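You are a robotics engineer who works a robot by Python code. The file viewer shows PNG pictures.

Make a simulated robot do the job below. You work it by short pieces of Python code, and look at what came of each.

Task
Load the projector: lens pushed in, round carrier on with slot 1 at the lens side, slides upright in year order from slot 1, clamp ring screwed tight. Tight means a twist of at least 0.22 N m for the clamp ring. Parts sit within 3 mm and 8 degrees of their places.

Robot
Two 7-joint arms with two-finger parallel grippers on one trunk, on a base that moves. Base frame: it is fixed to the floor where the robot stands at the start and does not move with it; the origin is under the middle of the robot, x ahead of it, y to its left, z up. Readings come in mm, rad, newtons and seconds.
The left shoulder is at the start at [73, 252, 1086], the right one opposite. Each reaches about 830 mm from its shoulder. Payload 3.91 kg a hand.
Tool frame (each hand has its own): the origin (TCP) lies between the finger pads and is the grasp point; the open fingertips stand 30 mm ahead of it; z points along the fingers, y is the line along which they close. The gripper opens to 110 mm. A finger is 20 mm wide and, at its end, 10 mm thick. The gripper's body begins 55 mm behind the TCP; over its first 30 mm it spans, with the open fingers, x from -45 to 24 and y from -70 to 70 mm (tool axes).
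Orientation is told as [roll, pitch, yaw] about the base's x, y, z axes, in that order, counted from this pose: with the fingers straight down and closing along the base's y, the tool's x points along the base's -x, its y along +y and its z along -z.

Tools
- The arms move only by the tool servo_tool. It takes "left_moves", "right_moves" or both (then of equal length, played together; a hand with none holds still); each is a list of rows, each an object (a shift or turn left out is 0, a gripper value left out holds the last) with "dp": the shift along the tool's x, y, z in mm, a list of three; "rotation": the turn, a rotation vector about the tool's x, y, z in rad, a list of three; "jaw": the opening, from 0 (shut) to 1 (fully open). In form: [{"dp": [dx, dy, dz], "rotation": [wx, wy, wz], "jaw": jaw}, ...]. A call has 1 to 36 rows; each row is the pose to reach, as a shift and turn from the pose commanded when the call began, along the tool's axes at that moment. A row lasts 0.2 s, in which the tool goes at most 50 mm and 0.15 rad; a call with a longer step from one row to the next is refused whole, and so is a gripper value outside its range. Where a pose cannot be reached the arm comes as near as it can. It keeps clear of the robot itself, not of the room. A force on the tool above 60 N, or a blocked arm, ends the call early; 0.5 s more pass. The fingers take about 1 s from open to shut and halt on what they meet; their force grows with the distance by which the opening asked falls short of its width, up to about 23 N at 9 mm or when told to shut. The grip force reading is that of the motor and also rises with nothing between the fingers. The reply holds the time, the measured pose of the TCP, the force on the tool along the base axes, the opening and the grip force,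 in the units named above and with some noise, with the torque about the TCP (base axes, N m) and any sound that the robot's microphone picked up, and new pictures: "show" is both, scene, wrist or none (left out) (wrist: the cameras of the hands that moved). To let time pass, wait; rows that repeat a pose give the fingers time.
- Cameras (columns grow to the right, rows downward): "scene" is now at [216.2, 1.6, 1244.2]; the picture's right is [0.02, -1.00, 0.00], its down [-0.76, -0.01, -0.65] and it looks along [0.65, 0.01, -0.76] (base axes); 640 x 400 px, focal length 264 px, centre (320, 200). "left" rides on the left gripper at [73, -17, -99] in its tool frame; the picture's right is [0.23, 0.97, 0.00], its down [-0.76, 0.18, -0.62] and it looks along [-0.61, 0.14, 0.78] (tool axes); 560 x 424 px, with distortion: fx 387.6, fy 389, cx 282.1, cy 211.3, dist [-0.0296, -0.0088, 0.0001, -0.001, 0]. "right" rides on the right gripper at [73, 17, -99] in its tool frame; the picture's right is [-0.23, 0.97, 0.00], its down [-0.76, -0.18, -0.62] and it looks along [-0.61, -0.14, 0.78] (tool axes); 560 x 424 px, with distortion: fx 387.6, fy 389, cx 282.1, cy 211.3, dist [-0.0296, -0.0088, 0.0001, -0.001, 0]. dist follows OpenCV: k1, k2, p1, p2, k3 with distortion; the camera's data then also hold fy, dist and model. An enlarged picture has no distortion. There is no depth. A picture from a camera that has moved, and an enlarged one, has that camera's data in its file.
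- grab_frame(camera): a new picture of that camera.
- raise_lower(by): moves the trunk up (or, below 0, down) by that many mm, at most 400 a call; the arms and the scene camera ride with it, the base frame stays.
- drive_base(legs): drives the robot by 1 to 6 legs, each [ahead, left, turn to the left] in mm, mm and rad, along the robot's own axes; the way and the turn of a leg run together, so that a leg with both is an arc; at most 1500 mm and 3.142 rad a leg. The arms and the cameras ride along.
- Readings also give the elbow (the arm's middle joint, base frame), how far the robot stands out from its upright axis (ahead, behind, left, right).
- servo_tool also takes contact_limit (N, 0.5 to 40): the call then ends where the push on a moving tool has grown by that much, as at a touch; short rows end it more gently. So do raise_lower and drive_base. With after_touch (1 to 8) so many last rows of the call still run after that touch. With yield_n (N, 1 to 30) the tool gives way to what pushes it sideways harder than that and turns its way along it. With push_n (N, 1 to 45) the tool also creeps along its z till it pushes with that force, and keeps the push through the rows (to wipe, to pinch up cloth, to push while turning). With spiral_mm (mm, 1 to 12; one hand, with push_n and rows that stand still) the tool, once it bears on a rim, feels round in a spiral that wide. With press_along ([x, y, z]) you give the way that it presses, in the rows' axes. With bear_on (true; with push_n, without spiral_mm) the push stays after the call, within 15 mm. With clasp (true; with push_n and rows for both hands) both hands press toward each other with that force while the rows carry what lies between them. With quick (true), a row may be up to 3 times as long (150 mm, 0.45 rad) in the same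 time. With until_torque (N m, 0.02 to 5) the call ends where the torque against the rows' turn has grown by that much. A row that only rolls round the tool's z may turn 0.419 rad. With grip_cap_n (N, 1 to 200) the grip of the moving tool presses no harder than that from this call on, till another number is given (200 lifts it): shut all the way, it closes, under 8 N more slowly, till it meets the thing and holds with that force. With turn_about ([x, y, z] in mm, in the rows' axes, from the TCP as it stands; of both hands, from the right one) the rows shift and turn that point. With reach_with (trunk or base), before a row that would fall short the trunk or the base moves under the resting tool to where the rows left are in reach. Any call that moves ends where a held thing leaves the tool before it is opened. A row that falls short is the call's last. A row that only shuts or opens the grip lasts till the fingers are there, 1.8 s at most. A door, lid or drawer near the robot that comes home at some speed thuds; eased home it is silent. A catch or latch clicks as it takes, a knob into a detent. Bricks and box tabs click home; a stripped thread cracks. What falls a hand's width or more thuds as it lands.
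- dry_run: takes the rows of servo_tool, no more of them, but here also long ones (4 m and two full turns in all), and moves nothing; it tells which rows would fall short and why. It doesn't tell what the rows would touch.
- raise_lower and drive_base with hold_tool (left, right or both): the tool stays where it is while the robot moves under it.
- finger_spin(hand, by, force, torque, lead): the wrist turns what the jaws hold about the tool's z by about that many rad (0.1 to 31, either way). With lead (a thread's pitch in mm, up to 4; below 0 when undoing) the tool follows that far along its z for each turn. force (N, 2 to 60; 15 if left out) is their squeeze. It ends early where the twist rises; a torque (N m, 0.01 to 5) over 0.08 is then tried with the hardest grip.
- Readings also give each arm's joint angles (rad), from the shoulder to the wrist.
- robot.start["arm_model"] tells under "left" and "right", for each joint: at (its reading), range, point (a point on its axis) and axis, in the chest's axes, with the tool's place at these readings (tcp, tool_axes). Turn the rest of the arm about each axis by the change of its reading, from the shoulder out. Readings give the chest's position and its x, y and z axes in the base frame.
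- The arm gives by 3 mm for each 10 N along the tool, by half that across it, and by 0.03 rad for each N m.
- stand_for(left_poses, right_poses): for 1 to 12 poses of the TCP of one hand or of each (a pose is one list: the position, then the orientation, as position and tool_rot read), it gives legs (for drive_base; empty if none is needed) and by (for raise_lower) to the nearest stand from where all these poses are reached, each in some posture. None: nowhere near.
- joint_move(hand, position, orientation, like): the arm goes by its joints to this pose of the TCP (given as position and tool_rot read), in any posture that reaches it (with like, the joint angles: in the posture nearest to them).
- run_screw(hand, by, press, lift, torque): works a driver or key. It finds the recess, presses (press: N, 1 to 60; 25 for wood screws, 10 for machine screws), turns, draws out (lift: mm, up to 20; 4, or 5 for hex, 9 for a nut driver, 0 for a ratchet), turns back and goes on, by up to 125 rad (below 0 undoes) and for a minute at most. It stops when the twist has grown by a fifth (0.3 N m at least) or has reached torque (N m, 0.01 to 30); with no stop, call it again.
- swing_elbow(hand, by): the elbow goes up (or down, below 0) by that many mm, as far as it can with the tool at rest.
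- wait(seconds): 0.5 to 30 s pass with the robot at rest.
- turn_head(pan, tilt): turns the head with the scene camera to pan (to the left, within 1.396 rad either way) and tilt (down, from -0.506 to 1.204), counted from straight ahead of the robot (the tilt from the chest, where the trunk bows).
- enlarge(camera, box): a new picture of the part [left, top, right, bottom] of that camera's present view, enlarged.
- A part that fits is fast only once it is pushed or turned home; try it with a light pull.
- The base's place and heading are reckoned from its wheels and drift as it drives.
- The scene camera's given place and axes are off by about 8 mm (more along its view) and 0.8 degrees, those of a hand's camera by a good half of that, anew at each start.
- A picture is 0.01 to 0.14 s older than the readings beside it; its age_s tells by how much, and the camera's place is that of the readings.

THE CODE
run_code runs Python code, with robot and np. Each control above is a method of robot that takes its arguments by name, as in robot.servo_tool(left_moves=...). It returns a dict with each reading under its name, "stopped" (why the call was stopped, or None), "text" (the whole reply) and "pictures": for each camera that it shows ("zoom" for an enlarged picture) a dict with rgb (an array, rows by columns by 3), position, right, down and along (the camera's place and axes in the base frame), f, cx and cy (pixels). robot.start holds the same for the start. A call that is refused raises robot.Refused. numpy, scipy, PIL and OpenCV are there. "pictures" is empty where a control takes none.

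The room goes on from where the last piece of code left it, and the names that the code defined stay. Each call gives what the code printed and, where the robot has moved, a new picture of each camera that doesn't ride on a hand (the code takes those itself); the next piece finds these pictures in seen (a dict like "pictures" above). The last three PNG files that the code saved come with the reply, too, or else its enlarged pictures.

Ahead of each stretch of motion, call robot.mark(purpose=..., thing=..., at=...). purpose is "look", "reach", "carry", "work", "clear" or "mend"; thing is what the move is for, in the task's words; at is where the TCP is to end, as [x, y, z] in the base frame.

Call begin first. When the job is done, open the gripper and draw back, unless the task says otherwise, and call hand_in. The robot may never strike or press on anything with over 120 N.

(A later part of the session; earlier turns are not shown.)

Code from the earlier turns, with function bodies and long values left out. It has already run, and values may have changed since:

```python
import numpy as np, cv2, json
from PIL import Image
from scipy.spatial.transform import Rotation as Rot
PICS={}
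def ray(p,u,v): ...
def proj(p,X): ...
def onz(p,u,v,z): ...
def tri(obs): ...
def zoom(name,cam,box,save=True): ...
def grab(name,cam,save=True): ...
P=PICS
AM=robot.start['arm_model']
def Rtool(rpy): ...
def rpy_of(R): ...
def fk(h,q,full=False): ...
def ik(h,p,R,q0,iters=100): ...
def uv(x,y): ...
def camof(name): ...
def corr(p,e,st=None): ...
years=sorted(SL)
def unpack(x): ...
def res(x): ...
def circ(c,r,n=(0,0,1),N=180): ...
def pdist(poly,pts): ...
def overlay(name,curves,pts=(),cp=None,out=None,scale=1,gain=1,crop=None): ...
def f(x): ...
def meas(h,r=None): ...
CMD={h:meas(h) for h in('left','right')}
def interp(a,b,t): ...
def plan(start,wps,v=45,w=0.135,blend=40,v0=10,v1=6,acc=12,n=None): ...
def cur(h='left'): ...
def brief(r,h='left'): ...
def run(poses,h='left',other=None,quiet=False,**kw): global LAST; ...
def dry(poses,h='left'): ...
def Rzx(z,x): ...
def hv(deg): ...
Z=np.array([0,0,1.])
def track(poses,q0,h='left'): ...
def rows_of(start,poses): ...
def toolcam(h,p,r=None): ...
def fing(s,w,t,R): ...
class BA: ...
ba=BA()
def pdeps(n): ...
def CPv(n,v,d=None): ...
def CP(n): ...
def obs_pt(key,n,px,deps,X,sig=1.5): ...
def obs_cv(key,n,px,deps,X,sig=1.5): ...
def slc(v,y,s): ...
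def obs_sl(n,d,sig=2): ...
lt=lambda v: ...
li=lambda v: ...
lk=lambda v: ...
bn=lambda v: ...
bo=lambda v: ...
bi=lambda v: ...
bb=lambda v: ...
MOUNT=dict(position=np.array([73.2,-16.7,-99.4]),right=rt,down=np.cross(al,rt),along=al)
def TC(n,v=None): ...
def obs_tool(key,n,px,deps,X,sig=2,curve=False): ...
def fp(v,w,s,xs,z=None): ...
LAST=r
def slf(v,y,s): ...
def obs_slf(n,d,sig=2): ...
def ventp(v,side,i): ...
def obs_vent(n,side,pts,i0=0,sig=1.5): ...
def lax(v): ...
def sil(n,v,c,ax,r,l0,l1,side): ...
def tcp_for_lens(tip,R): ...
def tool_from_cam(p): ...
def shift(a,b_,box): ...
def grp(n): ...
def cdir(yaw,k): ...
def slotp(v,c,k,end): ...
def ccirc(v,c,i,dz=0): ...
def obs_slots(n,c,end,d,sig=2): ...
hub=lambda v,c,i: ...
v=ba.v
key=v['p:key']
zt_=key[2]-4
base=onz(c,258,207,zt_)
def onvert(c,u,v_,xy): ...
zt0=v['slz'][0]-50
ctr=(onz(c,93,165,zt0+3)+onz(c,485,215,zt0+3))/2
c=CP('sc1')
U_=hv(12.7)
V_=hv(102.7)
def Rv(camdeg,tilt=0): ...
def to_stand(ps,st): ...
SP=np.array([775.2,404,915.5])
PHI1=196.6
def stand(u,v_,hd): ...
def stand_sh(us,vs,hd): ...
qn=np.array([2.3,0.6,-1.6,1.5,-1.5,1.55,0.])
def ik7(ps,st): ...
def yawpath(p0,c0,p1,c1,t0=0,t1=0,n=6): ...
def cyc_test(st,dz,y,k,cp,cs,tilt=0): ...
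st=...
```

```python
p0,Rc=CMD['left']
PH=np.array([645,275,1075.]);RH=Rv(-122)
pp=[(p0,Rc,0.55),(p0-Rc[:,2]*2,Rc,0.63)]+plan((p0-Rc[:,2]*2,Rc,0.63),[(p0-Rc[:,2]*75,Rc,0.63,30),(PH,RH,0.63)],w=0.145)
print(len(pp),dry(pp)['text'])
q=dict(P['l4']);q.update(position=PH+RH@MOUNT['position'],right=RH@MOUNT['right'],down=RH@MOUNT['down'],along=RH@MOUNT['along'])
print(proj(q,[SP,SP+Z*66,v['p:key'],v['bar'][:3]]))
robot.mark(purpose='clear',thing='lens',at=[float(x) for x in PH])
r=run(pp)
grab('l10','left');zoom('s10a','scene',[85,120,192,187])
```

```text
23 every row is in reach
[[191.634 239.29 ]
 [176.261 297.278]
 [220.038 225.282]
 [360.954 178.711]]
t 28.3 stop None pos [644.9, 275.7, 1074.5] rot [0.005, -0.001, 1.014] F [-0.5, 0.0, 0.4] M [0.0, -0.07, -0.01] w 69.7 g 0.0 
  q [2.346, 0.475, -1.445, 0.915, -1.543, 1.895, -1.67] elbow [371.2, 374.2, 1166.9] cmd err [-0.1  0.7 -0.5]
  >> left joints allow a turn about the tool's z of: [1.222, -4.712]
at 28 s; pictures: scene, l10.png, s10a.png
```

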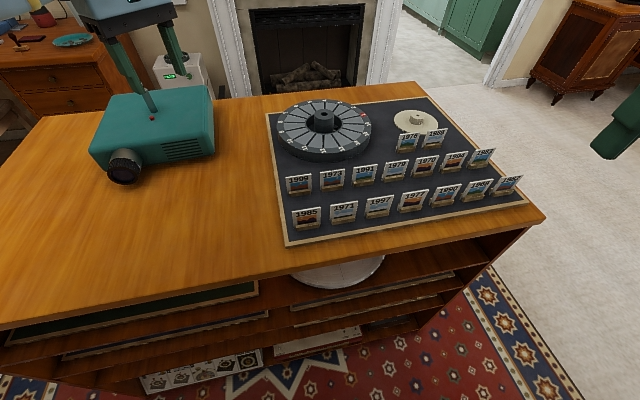

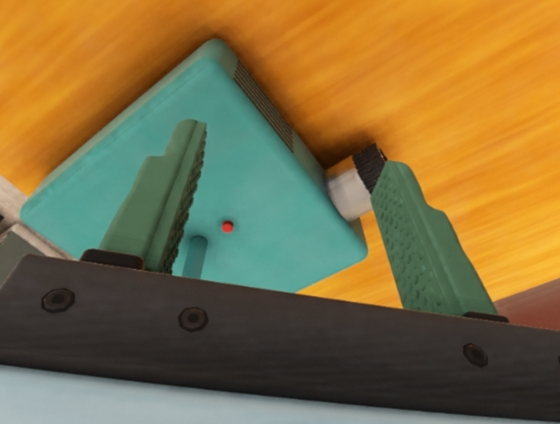

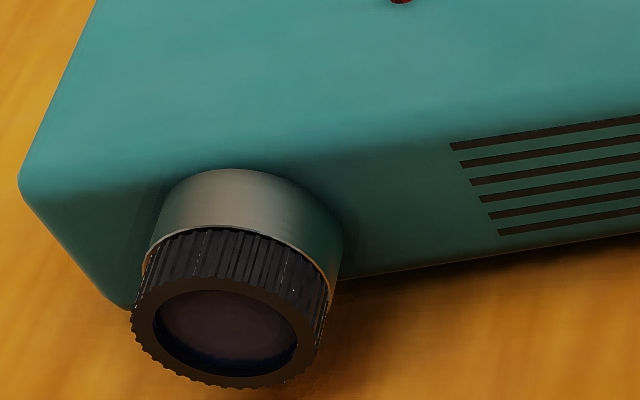

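```python
zoom('l10a','left',[170,205,270,280]);zoom('l10b','left',[215,50,395,230]);zoom('s10b','scene',[115,75,195,125])
print(P['s10a']['position'],LAST['chest position'],LAST['chest axes'],LAST['trunk travel left (down, up)'],LAST['robot x, y, heading'])
```

```text
[ 215.2    1.5 1248. ] [54.8, -0.3, 1099.4] [[0.8616, 0.0001, -0.5076], [0.0, 1.0, 0.0002], [0.5076, -0.0001, 0.8616]] [-350.0, 164.0] [0.3, 2.6, -0.002]
at 28 s; pictures: l10a.png, l10b.png, s10b.png
```

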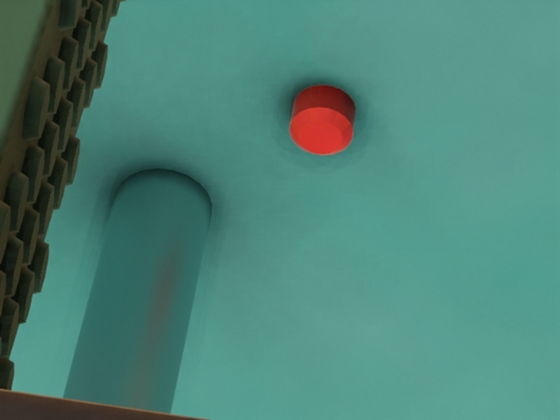

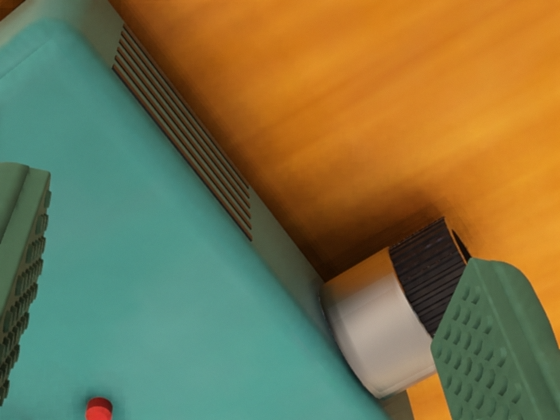

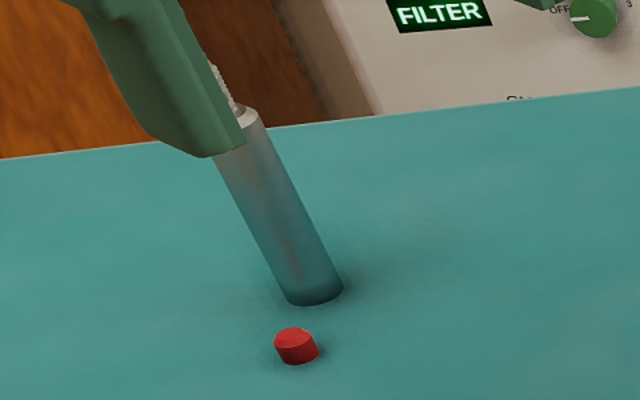

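```python
ba.add('spin',[775,404,915,8,51,66,4],[20,20,20,1,5,5,1])
def silw(cp,c,r,h0,h1,side):
    o=(cp['position']-c)*[1,1,0];d=np.linalg.norm(o);e1=o/d;e2=np.cross(Z,e1);ca=r/d
    q=c+r*(ca*e1+side*np.sqrt(1-ca*ca)*e2);return np.array([q+Z*h0,q+Z*h1])
def obs_sil(key,n,pts,dep,cfun,rfun,h0,h1,sig=1.5):
    cp=CP(n);side=min((1,-1),key=lambda s:np.abs(pdist(proj(cp,silw(cp,cfun(ba.v),rfun(ba.v),h0,h1,s)),pts)).sum())
    return side
def obs_sils(key,n,A,B,dep,cfun,rfun,h0,h1,sig=1.5):
    cp=CP(n);d=pdeps(n)
    cost=lambda s,pts:(pdist(proj(cp,silw(cp,cfun(ba.v),rfun(ba.v),h0,h1,s)),pts)**2).sum()
    s=1 if cost(1,A)+cost(-1,B)<cost(-1,A)+cost(1,B) else -1
    for sd_,pts in((s,A),(-s,B)):
        ba.term((key,sd_,n),d+dep,lambda v,sd_=sd_,pts=pts:pdist(proj(CPv(n,v,d),silw(CPv(n,v,d),cfun(v),rfun(v),h0,h1,sd_)),pts)/sig)
sc_=lambda v:v['spin'][:3];sr_=lambda v:v['spin'][3]
obs_sils('spin','l10a',[(110,207),(87,300),(65,390)],[(212,212),(192,315),(172,410)],['spin'],sc_,sr_,-10,60)
obs_cv('spinb','l10a',[(125,180),(160,168),(195,182)],['spin'],lambda v:circ(sc_(v),sr_(v)),2)
obs_sils('spin','s10b',[(213,158),(250,228),(286,298)],[(262,122),(302,202),(343,284)],['spin'],sc_,sr_,-10,60)
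obs_cv('spinb','s10b',[(298,305),(315,305),(333,299)],['spin'],lambda v:circ(sc_(v),sr_(v)),1.5)
obs_sils('spin','sp2',[(171,88),(204,151),(237,214)],[(218,78),(249,142),(281,205)],['spin'],sc_,sr_,-10,60)
obs_cv('spinb','sp2',[(246,220),(260,220),(274,215)],['spin'],lambda v:circ(sc_(v),sr_(v)),1.5)
obs_pt('spintip','sp2',(173,40),['spin'],lambda v:sc_(v)+Z*v['spin'][5],1.5)
obs_pt('spinsh','sp2',(194,82),['spin'],lambda v:sc_(v)+Z*v['spin'][4],2)
obs_pt('key','l10a',(321,131),['p:key'],lambda v:v['p:key'],1.5);obs_pt('key','s10b',(293,338),['p:key'],lambda v:v['p:key'],1.5)
obs_pt('keyb','l10a',(324,109),['p:key','spin'],lambda v:np.r_[v['p:key'][:2],v['spin'][2]],2)
obs_pt('keyb','s10b',(299,353),['p:key','spin'],lambda v:np.r_[v['p:key'][:2],v['spin'][2]],2)
obs_vent('l10b',0,[(251,239)],0,2);obs_vent('l10b',0,[(249,188)],5,2);obs_vent('l10b',1,[(113,68)],0,2);obs_vent('l10b',1,[(124,27)],5,2)
obs_vent('s10a',0,[(451,146),(461,165),(471,183),(481,200),(490,216),(499,233)])
ba.solve();v=ba.v;ba.show('cam:scene','cam:left','spin','p:key','bar');d=v['p:key']-v['spin'][:3];print(d,np.linalg.norm(d[:2]),np.degrees(np.arctan2(d[1],d[0])),np.degrees(v['bar'][3])+180)
st=stand_sh(355,135,-55);x0,y0,h0=LAST['robot x, y, heading'];th=st[2]-h0
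D=Rot.from_euler('z',-h0).as_matrix()[:2,:2]@(st[:2]-[x0,y0])
Vm=np.array([[np.sin(th),-(1-np.cos(th))],[1-np.cos(th),np.sin(th)]])/th;leg=np.linalg.solve(Vm,D);print(st,uv(*st[:2]),leg,th)
```

```text
rms 0.59 n 582
cam:scene [-4.716  -0.8929 -8.8602  0.003   0.0102  0.001 ] +- [1.2738 1.2383 1.4177 0.0022 0.002  0.0019]
cam:left [-5.309  -2.555  -4.1827  0.0028 -0.0012  0.0079] +- [0.3098 0.4433 0.9061 0.0016 0.0017 0.0016]
spin [775.564 404.475 914.047   7.973  52.057  67.672   4.   ] +- [1.07 0.86 1.09 0.08 0.73 0.58 1.  ]
p:key [742.259 394.445 919.164] +- [0.94 0.81 1.1 ]
bar [615.556 414.949 878.795   0.29   26.818  22.419  31.263] +- [0.62 0.46 0.99 0.   0.14 0.12 0.43]
[-33.306 -10.029   5.117] 34.782979770084744 -163.2411056816069 196.5980200455344
[ 67.191 126.638  -0.96 ] [ 93.956 108.277] [  1.993 146.447] -0.9579310885968813
at 28 s; pictures: none, as the robot has not moved
```

```python
robot.mark(purpose='reach',thing='round carrier',at=[789.,0.,911.])
r=robot.drive_base(legs=[[float(leg[0]),float(leg[1]),float(th)]],hold_tool='left');LAST=r;brief(r);print(r['robot x, y, heading'],r['chest position'],r['right_position'],r['stands out'])
r=robot.turn_head(pan=1.1,tilt=0.72);LAST=r;brief(r)
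for h in('left','right'):CMD[h]=meas(h)
STAND=1;ba.add('st:1',[0,0,0],[10,10,.02])
def zoom(name,cam,box,save=True):
    r=robot.enlarge(camera=cam,box=[int(b) for b in box]);p=r['pictures']['zoom'];p['stand']=STAND;p['cam']=cam;PICS[name]=p
    if save: Image.fromarray(p['rgb']).save(name+'.png')
    return p
def grab(name,cam,save=True):
    r=robot.grab_frame(camera=cam);p=r['pictures'][cam];p['stand']=STAND;p['cam']=cam;PICS[name]=p
    if save: Image.fromarray(p['rgb']).save(name+'.png')
    return p
grab('s11','scene',False);zoom('l11a','left',[170,205,270,280]);zoom('l11b','left',[215,50,395,230])
```

```text
t 33.0 stop None pos [644.6, 277.8, 1074.9] rot [-0.002, 0.0, 1.018] F [0.1, 0.6, -0.2] M [0.01, 0.04, 0.01] w 69.7 g 0.0 
  q [2.454, 1.316, -1.449, 1.684, -1.422, 2.014, -1.201] elbow [456.0, 476.9, 1127.9] cmd err [-0.4  2.8 -0.1]
  >> cut short: leg 1
[21.1, 73.0, -0.513] [69.0, 47.1, 1096.5] [215.3, -374.5, 1142.4] [499.0, 306.0, 630.0, 593.0]
t 34.7 stop None pos [644.7, 277.7, 1074.8] rot [-0.002, 0.0, 1.018] F [-0.3, 0.5, -0.2] M [0.01, 0.02, -0.02] w 69.7 g 0.0 
  q [2.454, 1.316, -1.449, 1.684, -1.422, 2.014, -1.201] elbow [456.0, 476.9, 1127.9] cmd err [-0.3  2.7 -0.2]
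at 35 s; pictures: scene, l11a.png, l11b.png
```

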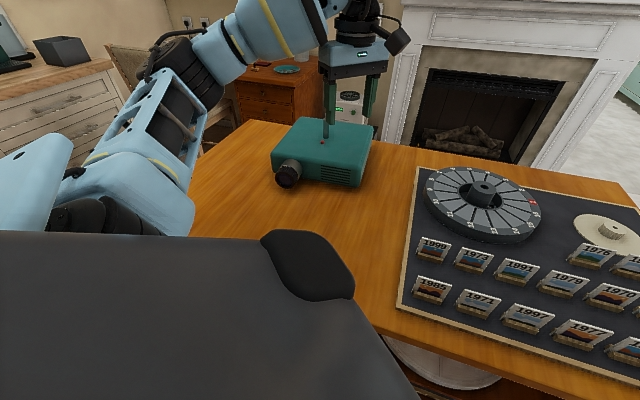

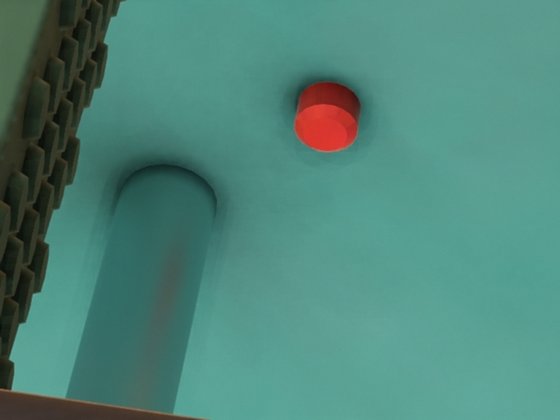

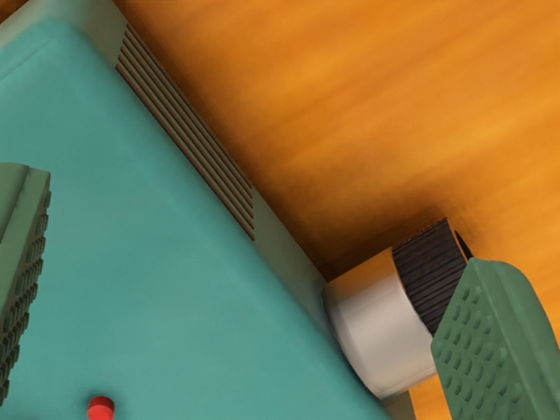

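```python
def leg_to(st):
    x0,y0,h0=LAST['robot x, y, heading'];th=st[2]-h0
    D=Rot.from_euler('z',-h0).as_matrix()[:2,:2]@(st[:2]-[x0,y0])
    Vm=np.array([[np.sin(th),-(1-np.cos(th))],[1-np.cos(th),np.sin(th)]])/th if abs(th)>1e-4 else np.eye(2)
    l=np.linalg.solve(Vm,D);return [float(l[0]),float(l[1]),float(th)]
lg=leg_to(st);print(lg)
r=robot.drive_base(legs=[lg]);LAST=r;brief(r);print(r['robot x, y, heading'],r['chest position'],r['right_position'],r['stands out'])
for h in('left','right'):CMD[h]=meas(h)
STAND=2;ba.add('st:2',[0,0,0],[10,10,.02])
grab('s12','scene',False);grab('l12','left')
```

```text
[-1.8964062850271635, 71.28726878717741, -0.44693108859688124]
t 36.5 stop None pos [717.5, 39.6, 1074.5] rot [-0.001, -0.001, 0.573] F [-0.2, 0.0, -0.4] M [0.0, -0.03, 0.0] w 69.7 g 0.0 
  q [2.454, 1.316, -1.449, 1.684, -1.422, 2.014, -1.201] elbow [631.0, 305.5, 1125.5] cmd err [  72.8 -238.1   -0.3]
[64.9, 124.6, -0.962] [98.5, 80.2, 1096.5] [49.0, -362.9, 1142.3] [499.0, 306.0, 629.0, 594.0]
at 37 s; pictures: scene, l12.png
```

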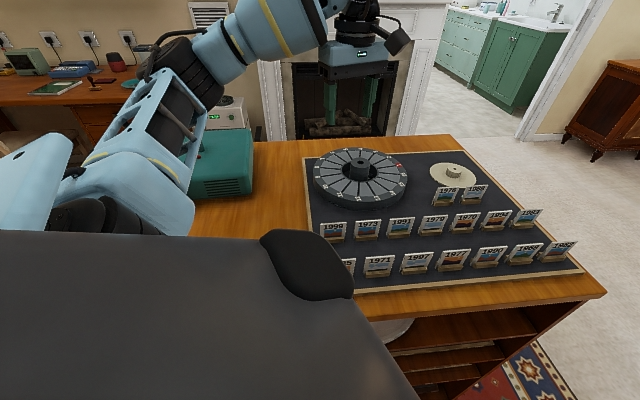

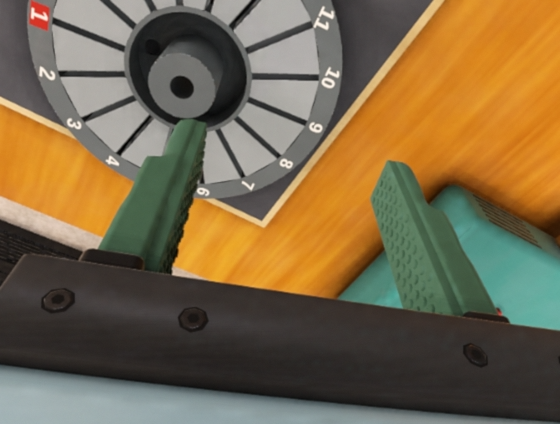

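```python
zoom('l12a','left',[20,0,200,135]);zoom('l12b','left',[170,0,350,135]);zoom('l12c','left',[440,180,560,270])
```

```text
at 37 s; pictures: l12a.png, l12b.png, l12c.png
```

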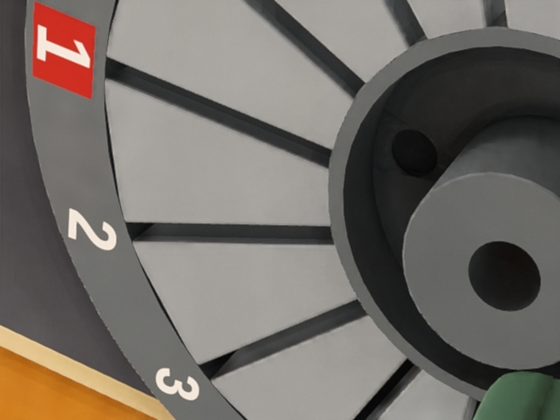

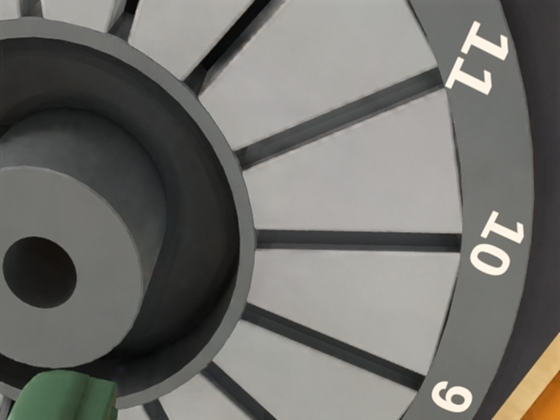

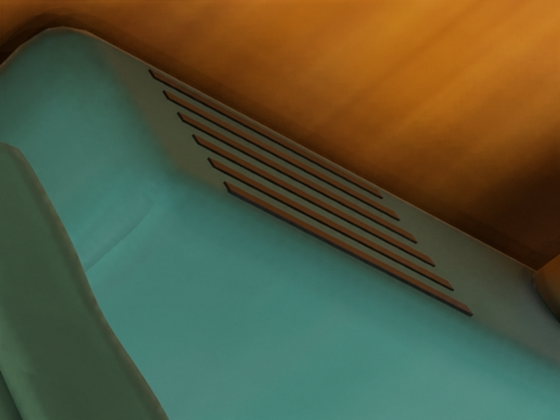

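```python
zoom('s12a','scene',[312,205,432,280]);zoom('s12b','scene',[465,200,585,275]);zoom('l12d','left',[195,150,315,240])
```

```text
at 37 s; pictures: s12a.png, s12b.png, l12d.png
```

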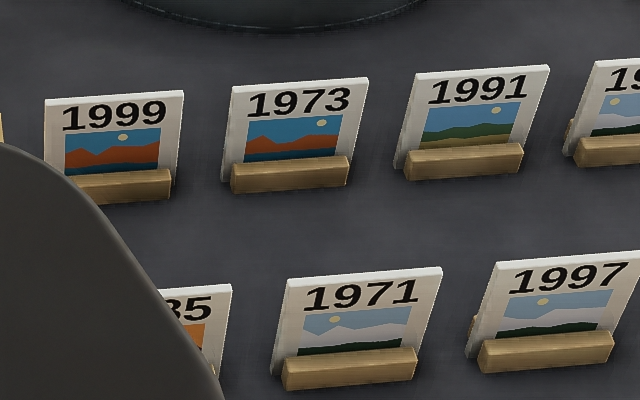

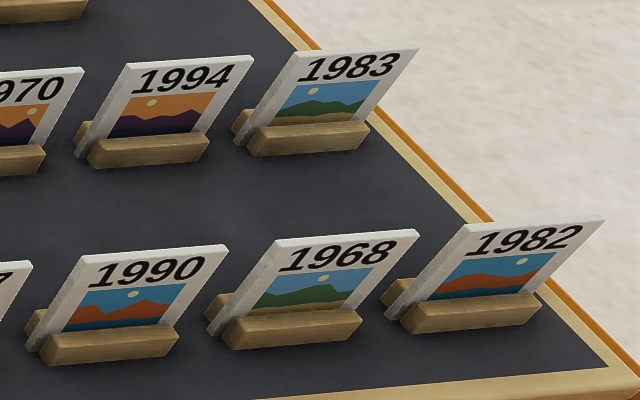

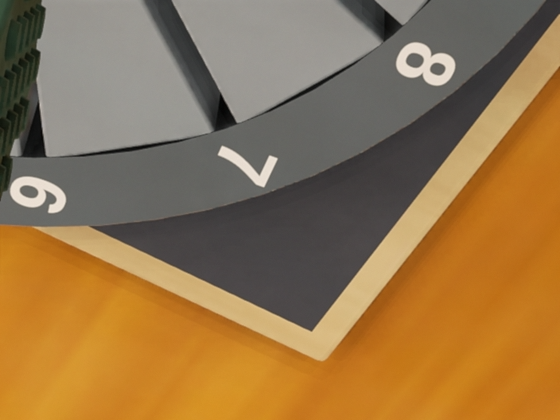

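```python
obs_slots('l12a','car0',1,{1:(106,69),2:(128,232),3:(205,372)});obs_slots('l12a','car0',0,{1:(330,157),2:(331,235),3:(363,307),4:(411,364),16:(360,90),14:(497,26)})
obs_slots('l12b','car0',1,{11:(442,78),10:(461,243),9:(421,381)});obs_slots('l12b','car0',0,{11:(239,160),10:(255,239),9:(246,313),8:(208,366),12:(193,88)})
obs_slots('l12d','car0',1,{7:(226,128),8:(392,34),6:(34,155)},3)
obs_cv('chub','l12a',[(403,258),(480,172),(425,203),(440,343)],['car0','carD'],lambda v:hub(v,'car0',4),2)
obs_cv('chub','l12b',[(141,268),(30,167),(110,210),(100,357)],['car0','carD'],lambda v:hub(v,'car0',4),2)
obs_cv('cbore','l12a',[(468,276),(540,276),(504,241),(504,311)],['car0','carD'],lambda v:hub(v,'car0',6),1.5)
obs_cv('cout','l12a',[(25,50),(40,180),(90,300),(165,410)],['car0','carD'],lambda v:ccirc(v,'car0',0),2)
obs_cv('cout','l12b',[(520,60),(533,180),(517,310),(485,405)],['car0','carD'],lambda v:ccirc(v,'car0',0),2)
ba.add('khole',[35,-26,0],[2,3,.2])
obs_pt('khole','l12a',(414,152),['car0','khole'],lambda v:v['car0'][:3]+cdir(v['car0'][3]+v['khole'][2],1)*v['khole'][0]+Z*v['khole'][1],2)
obs_vent('l12c',1,[(225,187),(209,161),(194,138),(179,116),(165,95),(151,73)],0,2);obs_vent('l12c',0,[(471,312),(452,287),(434,263),(416,240),(398,217),(381,195)],0,2)
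obs_sl('s12a',{1999:((45,99),(184,90)),1973:((232,86),(369,78)),1991:((415,73),(549,65)),1979:((595,61),None),1985:(None,(232,284)),1971:((287,279),(443,267)),1997:((495,262),None)})
obs_sl('s12b',{1994:((127,63),(253,55)),1983:((298,52),(418,48)),1990:((82,255),(226,244)),1968:((277,240),(417,229)),1982:((466,224),(604,219)),1970:(None,(83,67))})
ba.solve();v=ba.v;ba.show('st:2','cam:scene','cam:left','car0','carD','khole','spin','slz')
def W2S(p,R=None,s=None):
    s=ba.v['st:%d'%STAND] if s is None else s;Rz=Rot.from_euler('z',-s[2]).as_matrix();q=Rz@(np.array(p)-np.r_[s[:2],0])
    return q if R is None else (q,Rz@R)
def S2W(p,R=None):
    s=ba.v['st:%d'%STAND];Rz=Rot.from_euler('z',s[2]).as_matrix();q=Rz@np.array(p)+np.r_[s[:2],0]
    return q if R is None else (q,Rz@R)
c0=v['car0'];cpk=-75.;dy=196.7-np.degrees(c0[3])-360;print('turn',dy)
G,RG=W2S(c0[:3]+Z*(3+30),Rv(cpk));Pl,RP=W2S(v['spin'][:3]+Z*(30+3+30),Rv(cpk+dy));print(G,Pl)
pa_=plan(cur(),[(G+Z*55,RG,0.66,25),(G,RG,0.62,0,15)])
pb_=plan((G,RG,0),[(G+Z*110,RG,0,60),(Pl+Z*85+[0,-90,0],RP,0,30),(Pl+Z*80,RP,0)],v=40)
print(len(pa_),len(pb_),dry(pa_[::2]+[pa_[-1]]+pb_+[(Pl,RP)])['text'])
```

```text
rms 0.6 n 712
st:2 [-0.6818 -0.5046 -0.0041] +- [0.749  1.1921 0.0016]
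cam:scene [-4.9638 -1.0637 -8.0778  0.0025  0.0104  0.0007] +- [1.1933 1.1395 1.2687 0.002  0.0019 0.0017]
cam:left [-5.3333 -2.3981 -4.4362  0.0028 -0.0012  0.0082] +- [0.2825 0.415  0.851  0.0014 0.0015 0.0014]
car0 [788.091   0.469 879.47   -1.195] +- [0.82 0.58 0.66 0.  ]
carD [117.956  49.05  100.06   44.775  23.785  25.382   8.569  30.   ] +- [ 0.35  0.19  0.28  0.41  0.17  0.29  0.17 20.  ]
khole [ 34.979 -26.023  -0.006] +- [0.69 2.87 0.03]
spin [776.475 404.886 912.875   7.999  52.112  67.744   4.   ] +- [1.02 0.84 0.99 0.08 0.73 0.58 1.  ]
slz [899.437  49.965] +- [0.59 0.17]
turn -94.81857470420385
[788.762   4.233 912.47 ] [775.474 408.599 975.875]
14 19 every row is in reach
at 37 s; pictures: scene
```

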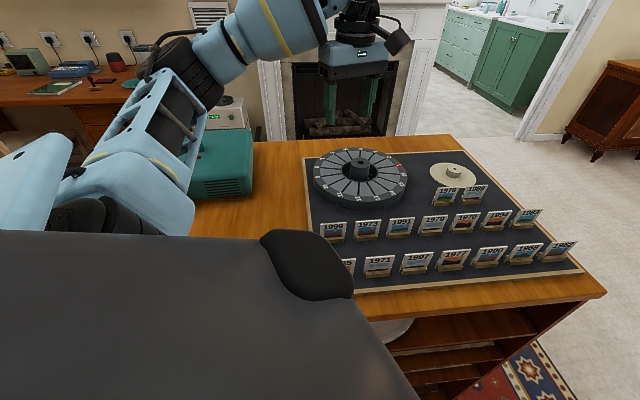

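```python
robot.mark(purpose='reach',thing='round carrier',at=[float(x) for x in G])
pp=plan(cur(),[(G+Z*42,RG,0.62)],w=0.145,v1=8)
r=run(pp)
zoom('l13a','left',[150,0,450,225])
def carcurves(c,v=None):
    v=v or ba.v
    return [ccirc(v,c,0),hub(v,c,4),hub(v,c,6)]+[np.array([slotp(v,c,k,0),slotp(v,c,k,1)]) for k in range(1,17)]
overlay('l13a',carcurves('car0'))
```

```text
t 39.2 stop None pos [789.5, 4.8, 954.9] rot [0.0, -0.005, 1.835] F [0.3, 0.4, -0.8] M [-0.01, -0.01, 0.03] w 68.4 g 0.0 
  q [2.201, 1.237, -1.536, 1.443, -1.555, 1.707, -0.136] elbow [644.9, 269.8, 1103.3] cmd err [0.7 0.6 0.4]
  >> left joints allow a turn about the tool's z of: [2.793, -3.142]
at 39 s; pictures: scene, l13a.png, ov_l13a.png
```

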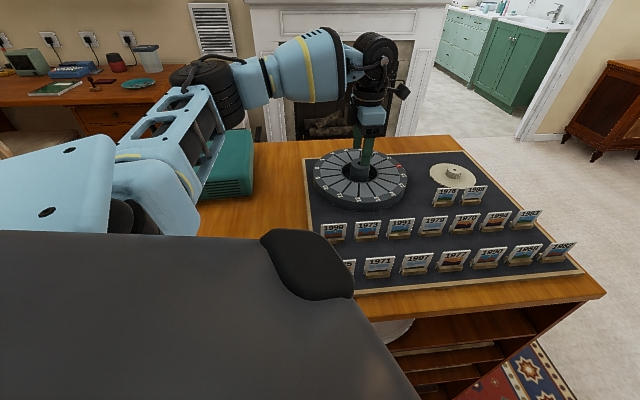

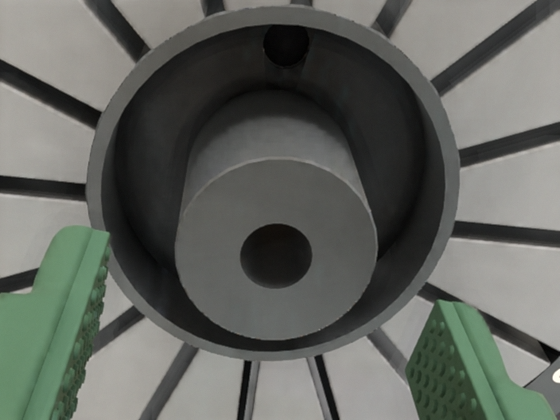

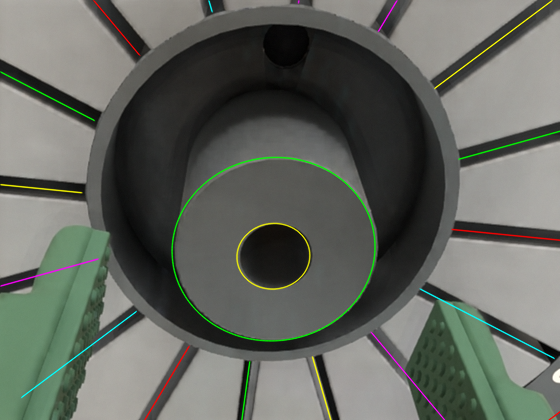

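```python
obs_cv('chub','l13a',[(175,250),(377,247),(277,158),(276,340),(205,186),(349,185)],['car0','carD'],lambda v:hub(v,'car0',4),1.5)
obs_cv('cbore','l13a',[(240,256),(312,256),(276,224),(276,289)],['car0','carD'],lambda v:hub(v,'car0',6),1.5)
obs_slots('l13a','car0',0,{2:(212,15),3:(144,53),4:(98,120),5:(86,191),7:(141,310),8:(193,346),9:(253,360),10:(315,356),11:(372,331),12:(421,289),13:(452,229),14:(458,158),15:(435,89),16:(380,33),1:(301,5)},2)
ba.solve();v=ba.v;ba.show('st:2','cam:left','car0','carD','spin')
c0=v['car0'];G,RG=W2S(c0[:3]+Z*(3+30),Rv(cpk));CMD['left']=meas('left');print(G)
pp=plan(cur(),[(G,RG,0.54)],v=15,v0=5,v1=4)
r=run(pp+[(G,RG,0.0)])
zoom('l14a','left',[100,0,500,300])
overlay('l14a',carcurves('car0'))
```

```text
rms 0.6 n 752
st:2 [-0.4701 -0.3443 -0.0044] +- [0.7109 1.1553 0.0015]
cam:left [-5.3264 -2.3229 -4.7706  0.0029 -0.0013  0.0087] +- [0.2786 0.407  0.7971 0.0014 0.0015 0.0013]
car0 [787.808   0.326 879.509  -1.196] +- [0.72 0.56 0.61 0.  ]
carD [117.93   48.945 100.039  44.757  23.75   25.509   8.541  30.   ] +- [ 0.33  0.17  0.27  0.41  0.13  0.25  0.13 20.  ]
spin [776.537 404.841 912.959   8.004  52.125  67.761   4.   ] +- [1.01 0.83 0.98 0.08 0.73 0.58 1.  ]
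[788.267   4.138 912.509]
t 41.4 stop None pos [787.7, 5.0, 913.6] rot [0.004, 0.002, 1.836] F [0.0, -0.5, -0.5] M [-0.02, 0.04, -0.02] w 47.3 g 22.9 
  q [2.119, 1.25, -1.55, 1.464, -1.567, 1.604, -0.129] elbow [643.4, 276.3, 1091.4] cmd err [-0.6  0.9  1.1]
  >> left joints allow a turn about the tool's z of: [2.793, -3.142]
at 41 s; pictures: scene, l14a.png, ov_l14a.png
```

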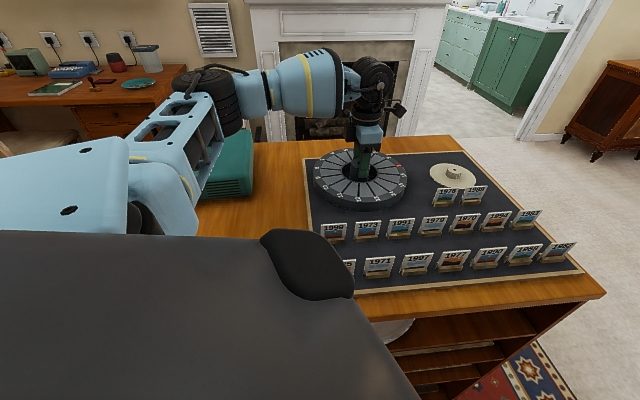

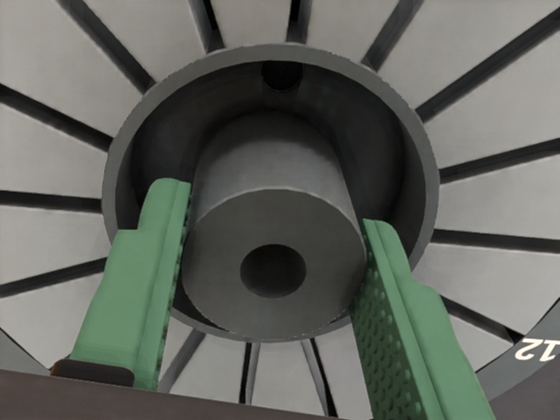

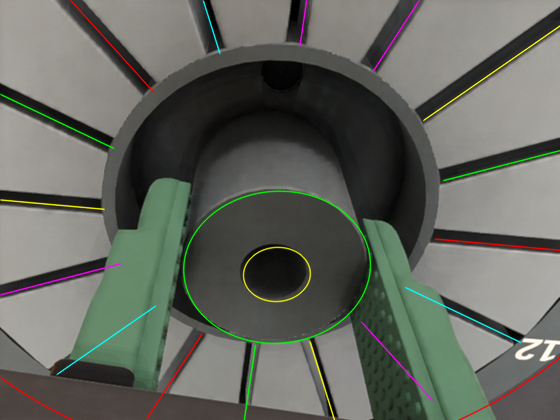

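```python
tg,Rgm=meas('left')
Pl,RP=W2S(v['spin'][:3]+Z*(30+3+30),Rv(cpk+196.7-np.degrees(c0[3])-360))
d=(Pl-G)*[1,1,0];d/=np.linalg.norm(d)
pp=plan(cur(),[(G+Z*95,RG,0,60,30),(Pl+Z*88-d*130,interp((G,RG,0),(G,RP,0),.75)[1],0,50),(Pl+Z*80,RP,0)],v=36,w=0.12,acc=8,v0=5,v1=4)
print(len(pp),dry(pp)['text'])
robot.mark(purpose='carry',thing='round carrier',at=[float(x) for x in Pl])
r=run(pp+[pp[-1]])
zoom('l15a','left',[100,0,500,300]);print(shift('l14a','l15a',(100,20,460,340)))
grab('s15','scene',False)
q=proj(CP('s15'),v['spin'][:3]+Z*60)[0];print(q)
zoom('s15a','scene',[q[0]-60,q[1]-45,q[0]+60,q[1]+30])
```

```text
20 every row is in reach
t 46.4 stop None pos [774.8, 408.6, 1054.7] rot [-0.006, 0.001, 0.187] F [-0.5, 0.2, -3.6] M [-0.01, -0.02, -0.01] w 47.3 g 23.3 
  q [1.588, 2.143, -0.974, 1.422, -1.314, 1.752, -2.606] elbow [480.4, 484.3, 1179.9] cmd err [-0.4  0.  -1.3]
  >> left joints allow a turn about the tool's z of: [0.349, -6.283]
(array([-0.53,  0.28], dtype=float32), 0.831)
[193.996 128.787]
at 46 s; pictures: scene, l15a.png, s15a.png
```

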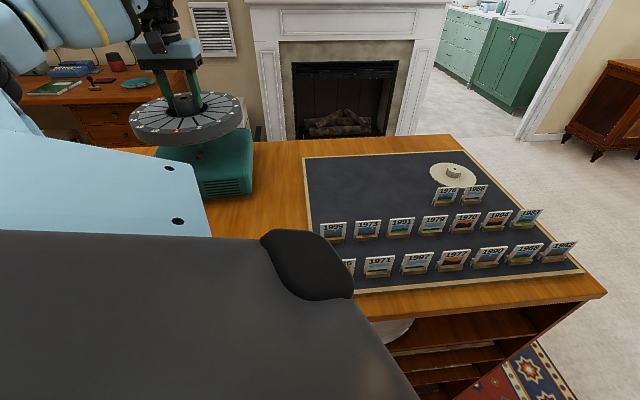

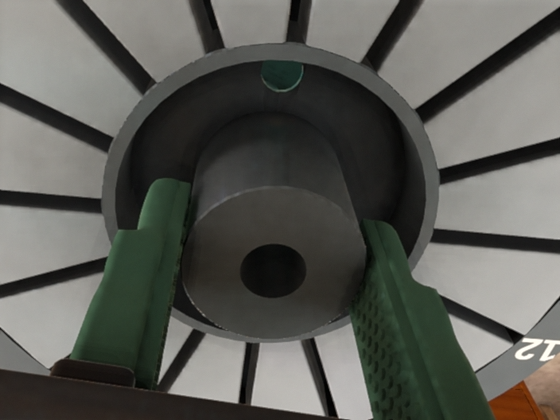

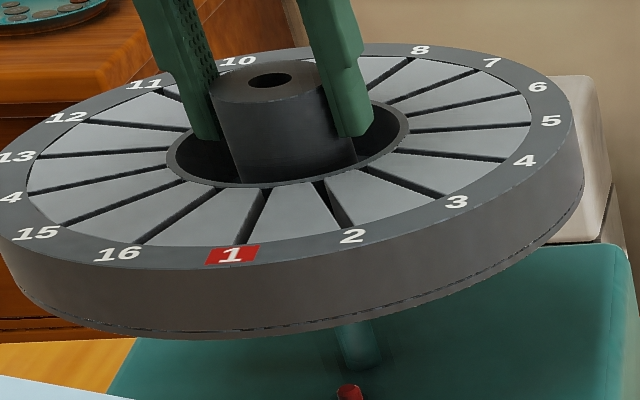

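```python
tg2,Rg2=meas('left');pw,Rw=S2W(tg2,Rg2)
ba.add('carH',np.r_[pw-Z*34,np.radians(196.7)],[5,5,5,.05])
def slots_both(n,c):pass
obs_slots('l15a','carH',0,{1:(297,43),2:(216,50),3:(149,85),4:(110,144),5:(102,204),15:(419,115),16:(370,67),14:(439,175),13:(434,236),9:(253,342),10:(307,338),8:(199,331)},1.5)
obs_cv('cbore','l15a',[(240,271),(306,271),(273,244),(273,298)],['carH','carD'],lambda v:hub(v,'carH',6),1.5)
obs_cv('chub','l15a',[(183,265),(366,262),(275,186),(272,337)],['carH','carD'],lambda v:hub(v,'carH',4),1.5)
obs_slots('s15a','carH',1,{1:(240,244),2:(347,227),3:(442,196),4:(504,159),5:(531,123),6:(519,92),7:(478,71),8:(413,58),16:(138,243),15:(62,224),14:(28,193),13:(37,157),12:(88,120)},2)
obs_pt('cb','s15a',(269,79),['carH','carD'],lambda v:v['carH'][:3]+Z*v['carD'][5],1.5)
obs_pt('key','s15a',(349,390),['p:key'],lambda v:v['p:key'],1.5)
obs_sils('spin','s15a',[(335,332),(343,363)],[(373,322),(380,355)],['spin'],sc_,sr_,-10,60,2)
ba.solve();v=ba.v;ba.show('st:2','carH','spin','p:key')
d=v['p:key']-v['spin'][:3];print('offset',v['carH'][:3]-v['spin'][:3],'yaw',np.degrees(v['carH'][3]),np.degrees(np.arctan2(d[1],d[0]))+360,np.degrees(v['bar'][3])+180,'tcp-car',pw-v['carH'][:3])
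```

```text
rms 0.61 n 818
st:2 [-0.2485  0.2505 -0.0053] +- [0.6406 1.1076 0.0014]
carH [ 776.754  405.509 1020.634    3.442] +- [0.88 0.71 0.82 0.  ]
spin [776.44  405.108 912.863   8.023  52.154  67.792   4.   ] +- [1.   0.8  0.93 0.08 0.73 0.58 1.  ]
p:key [742.963 394.979 917.992] +- [0.88 0.75 0.93]
offset [  0.313   0.4   107.771] yaw 197.20996412449912 196.8337752177041 196.62497355422062 tcp-car [-0.634 -0.666 34.066]
at 46 s; pictures: none, as the robot has not moved
```

```python
off=v['carH'][:3]-v['spin'][:3]
CMD['left']=meas('left');p0,Rc=CMD['left']
Rn=W2S(Z,Rv(np.degrees(np.arctan2(Rw[1,0],Rw[0,0]))+196.75-np.degrees(v['carH'][3])))[1]
pxy=p0-np.r_[off[:2],0]
pp=[(pxy-Z*d,Rn,0) for d in (3,8,13,18,22,25,28,32,37,42,47,52,57,62,66,69,72,74,76,78,80,81)]
r=run(pp,contact_limit=6)
zoom('l16a','left',[100,0,500,300]);print(shift('l15a','l16a',(100,20,460,340)))
zoom('s16a','scene',[135,95,265,200])
```

```text
t 51.0 stop None pos [774.4, 407.4, 975.3] rot [0.001, 0.0, 0.18] F [-0.2, -0.7, 1.0] M [-0.13, 0.06, -0.05] w 47.3 g 23.9 
  q [1.649, 2.152, -1.223, 1.518, -1.326, 1.543, -2.594] elbow [479.1, 495.1, 1165.7] cmd err [-0.1 -0.8  1.6]
  >> left joints allow a turn about the tool's z of: [0.349, -6.283]
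(array([-0.04, -0.06], dtype=float32), 0.961)
at 51 s; pictures: scene, l16a.png, s16a.png
```

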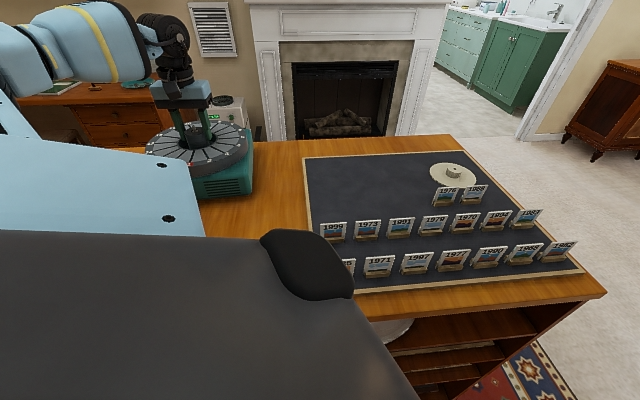

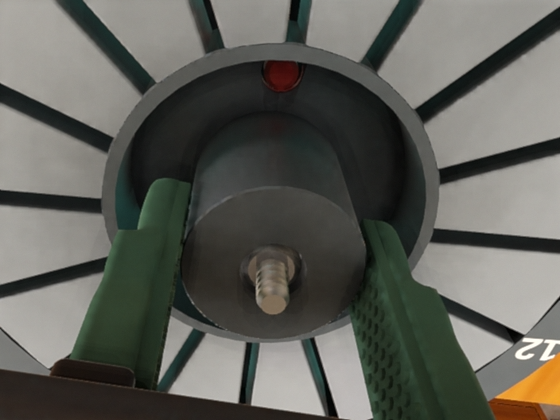

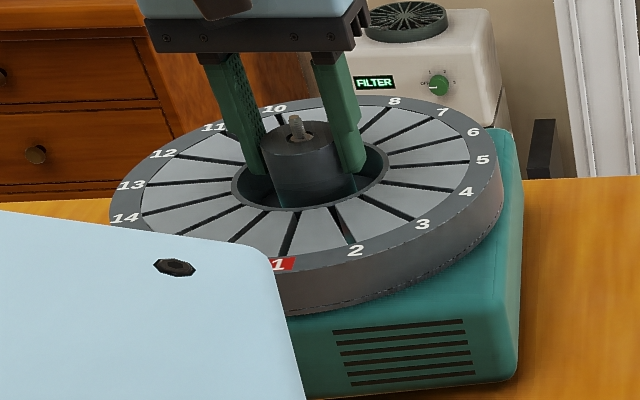

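```python
tg2,Rg2=meas('left');pw,Rw=S2W(tg2,Rg2)
ba.add('car',np.r_[pw-Z*34,np.radians(196.7)],[5,5,5,.05])
obs_slots('l16a','car',0,{1:(297,43),2:(216,50),3:(149,85),4:(110,144),5:(102,204),15:(419,115),16:(370,67),14:(439,175),13:(434,236),9:(253,342),10:(307,338),8:(199,331)},1.5)
obs_cv('chub','l16a',[(183,265),(366,262),(275,186),(272,337)],['car','carD'],lambda v:hub(v,'car',4),1.5)
obs_pt('key','l16a',(282,74),['p:key'],lambda v:v['p:key'],2)
obs_pt('spintip','l16a',(273,304),['spin'],lambda v:sc_(v)+Z*v['spin'][5],1.5)
ba.term('conc',['car','spin'],lambda v:(v['car'][:2]-v['spin'][:2])/.35)
ba.solve();v=ba.v;ba.show('car','spin','st:2')
def pickpose(y,c,tilt=0,depth=18):
    s=ba.v['sl%d'%y];n=hv(12.7);top=np.r_[s[:2],ba.v['slz'][0]]-n*1.5
    R=Rv(c,tilt);tip=top-Z*depth
    return W2S(tip-R[:,2]*30,R)
for y in years:print(y,np.degrees(v['sl%d'%y][2]).round(1),(np.array([U_[:2],V_[:2]])@v['sl%d'%y][:2]).round(1),end=' | ')
CMD['left']=meas('left');p0,Rc=CMD['left']
G,RG=pickpose(1968,-77.3)
pp=[(p0,Rc,0.55)]+plan((p0,Rc,0.58),[(p0+Z*75,Rc,0.58,25,30),(G+Z*90,RG,0.2,45),(G+Z*28,RG,0.2)],w=0.145,v0=5,v1=6)
print(len(pp),dry(pp)['text'])
robot.mark(purpose='clear',thing='round carrier',at=[float(x) for x in p0+Z*75])
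robot.mark(purpose='reach',thing='slide 1968',at=[float(x) for x in G]) if False else None
NEXT=(pp,G,RG)
```

```text
rms 0.62 n 852
car [776.009 404.991 941.132   3.429] +- [0.66 0.59 0.85 0.  ]
spin [776.057 404.767 912.943   8.008  52.075  67.485   4.   ] +- [0.68 0.59 0.8  0.08 0.73 0.51 1.  ]
st:2 [-0.184   0.3834 -0.0053] +- [0.601  1.0676 0.0014]
1968 12.4 [ 491.8 -418.4] | 1970 12.6 [ 575.8 -350.1] | 1971 12.5 [ 490.6 -147.2] | 1973 12.3 [ 575.3 -146.6] | 1976 12.0 [ 660.9 -349.6] | 1977 13.2 [ 491.2 -282.8] | 1979 12.5 [ 575.6 -282.3] | 1982 11.9 [ 491.5 -485.5] | 1983 11.4 [ 575.6 -484.6] | 1985 12.7 [490.3 -79.6] | 1988 12.4 [ 661.2 -417.2] | 1990 12.2 [ 491.6 -350.5] | 1991 12.0 [ 575.4 -214.6] | 1994 12.4 [ 576.3 -417.8] | 1997 12.1 [ 490.8 -215.2] | 1999 13.7 [574.6 -78.6] | 23 every row is in reach
at 51 s; pictures: scene
```

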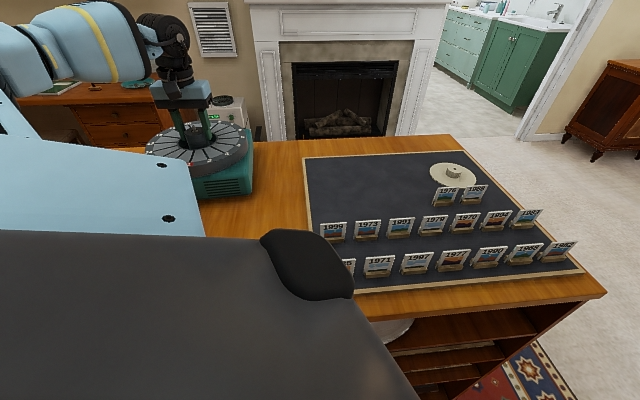

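```python
CT=-77.2
robot.mark(purpose='clear',thing='round carrier',at=[float(x) for x in p0])
r=run([(p0,Rc,0.56)],quiet=True)
G,RG=pickpose(1968,CT)
pp=plan(cur(),[(p0+Z*75,Rc,0.56,25,30),(G+Z*90,RG,0.2,45),(G+Z*28,RG,0.2)],w=0.145,v0=5,v1=6)
robot.mark(purpose='reach',thing='slide 1968',at=[float(x) for x in G])
r=run(pp)
grab('l17','left');zoom('l17a','left',[190,30,410,195])
def slide_box(y,v=None):
    v=v or ba.v;a=[slc(v,y,1),slc(v,y,-1),slf(v,y,-1),slf(v,y,1),slc(v,y,1)]
    return [np.array(a),np.array([a[1],a[1]-Z*50,a[2]-Z*50,a[2]])]
overlay('l17a',slide_box(1968))
```

```text
t 57.5 stop None pos [569.0, -294.7, 935.6] rot [-0.001, 0.002, 1.798] F [-0.5, 0.8, -0.2] M [0.02, 0.01, -0.01] w 22.3 g 0.0 
  q [2.143, 0.417, -1.501, 1.178, -1.576, 1.658, 0.379] elbow [585.9, 10.3, 1098.3] cmd err [-3.1  3.  -4.1]
  >> left joints allow a turn about the tool's z of: [3.316, -2.618]
at 58 s; pictures: scene, l17.png, l17a.png, ov_l17a.png
```

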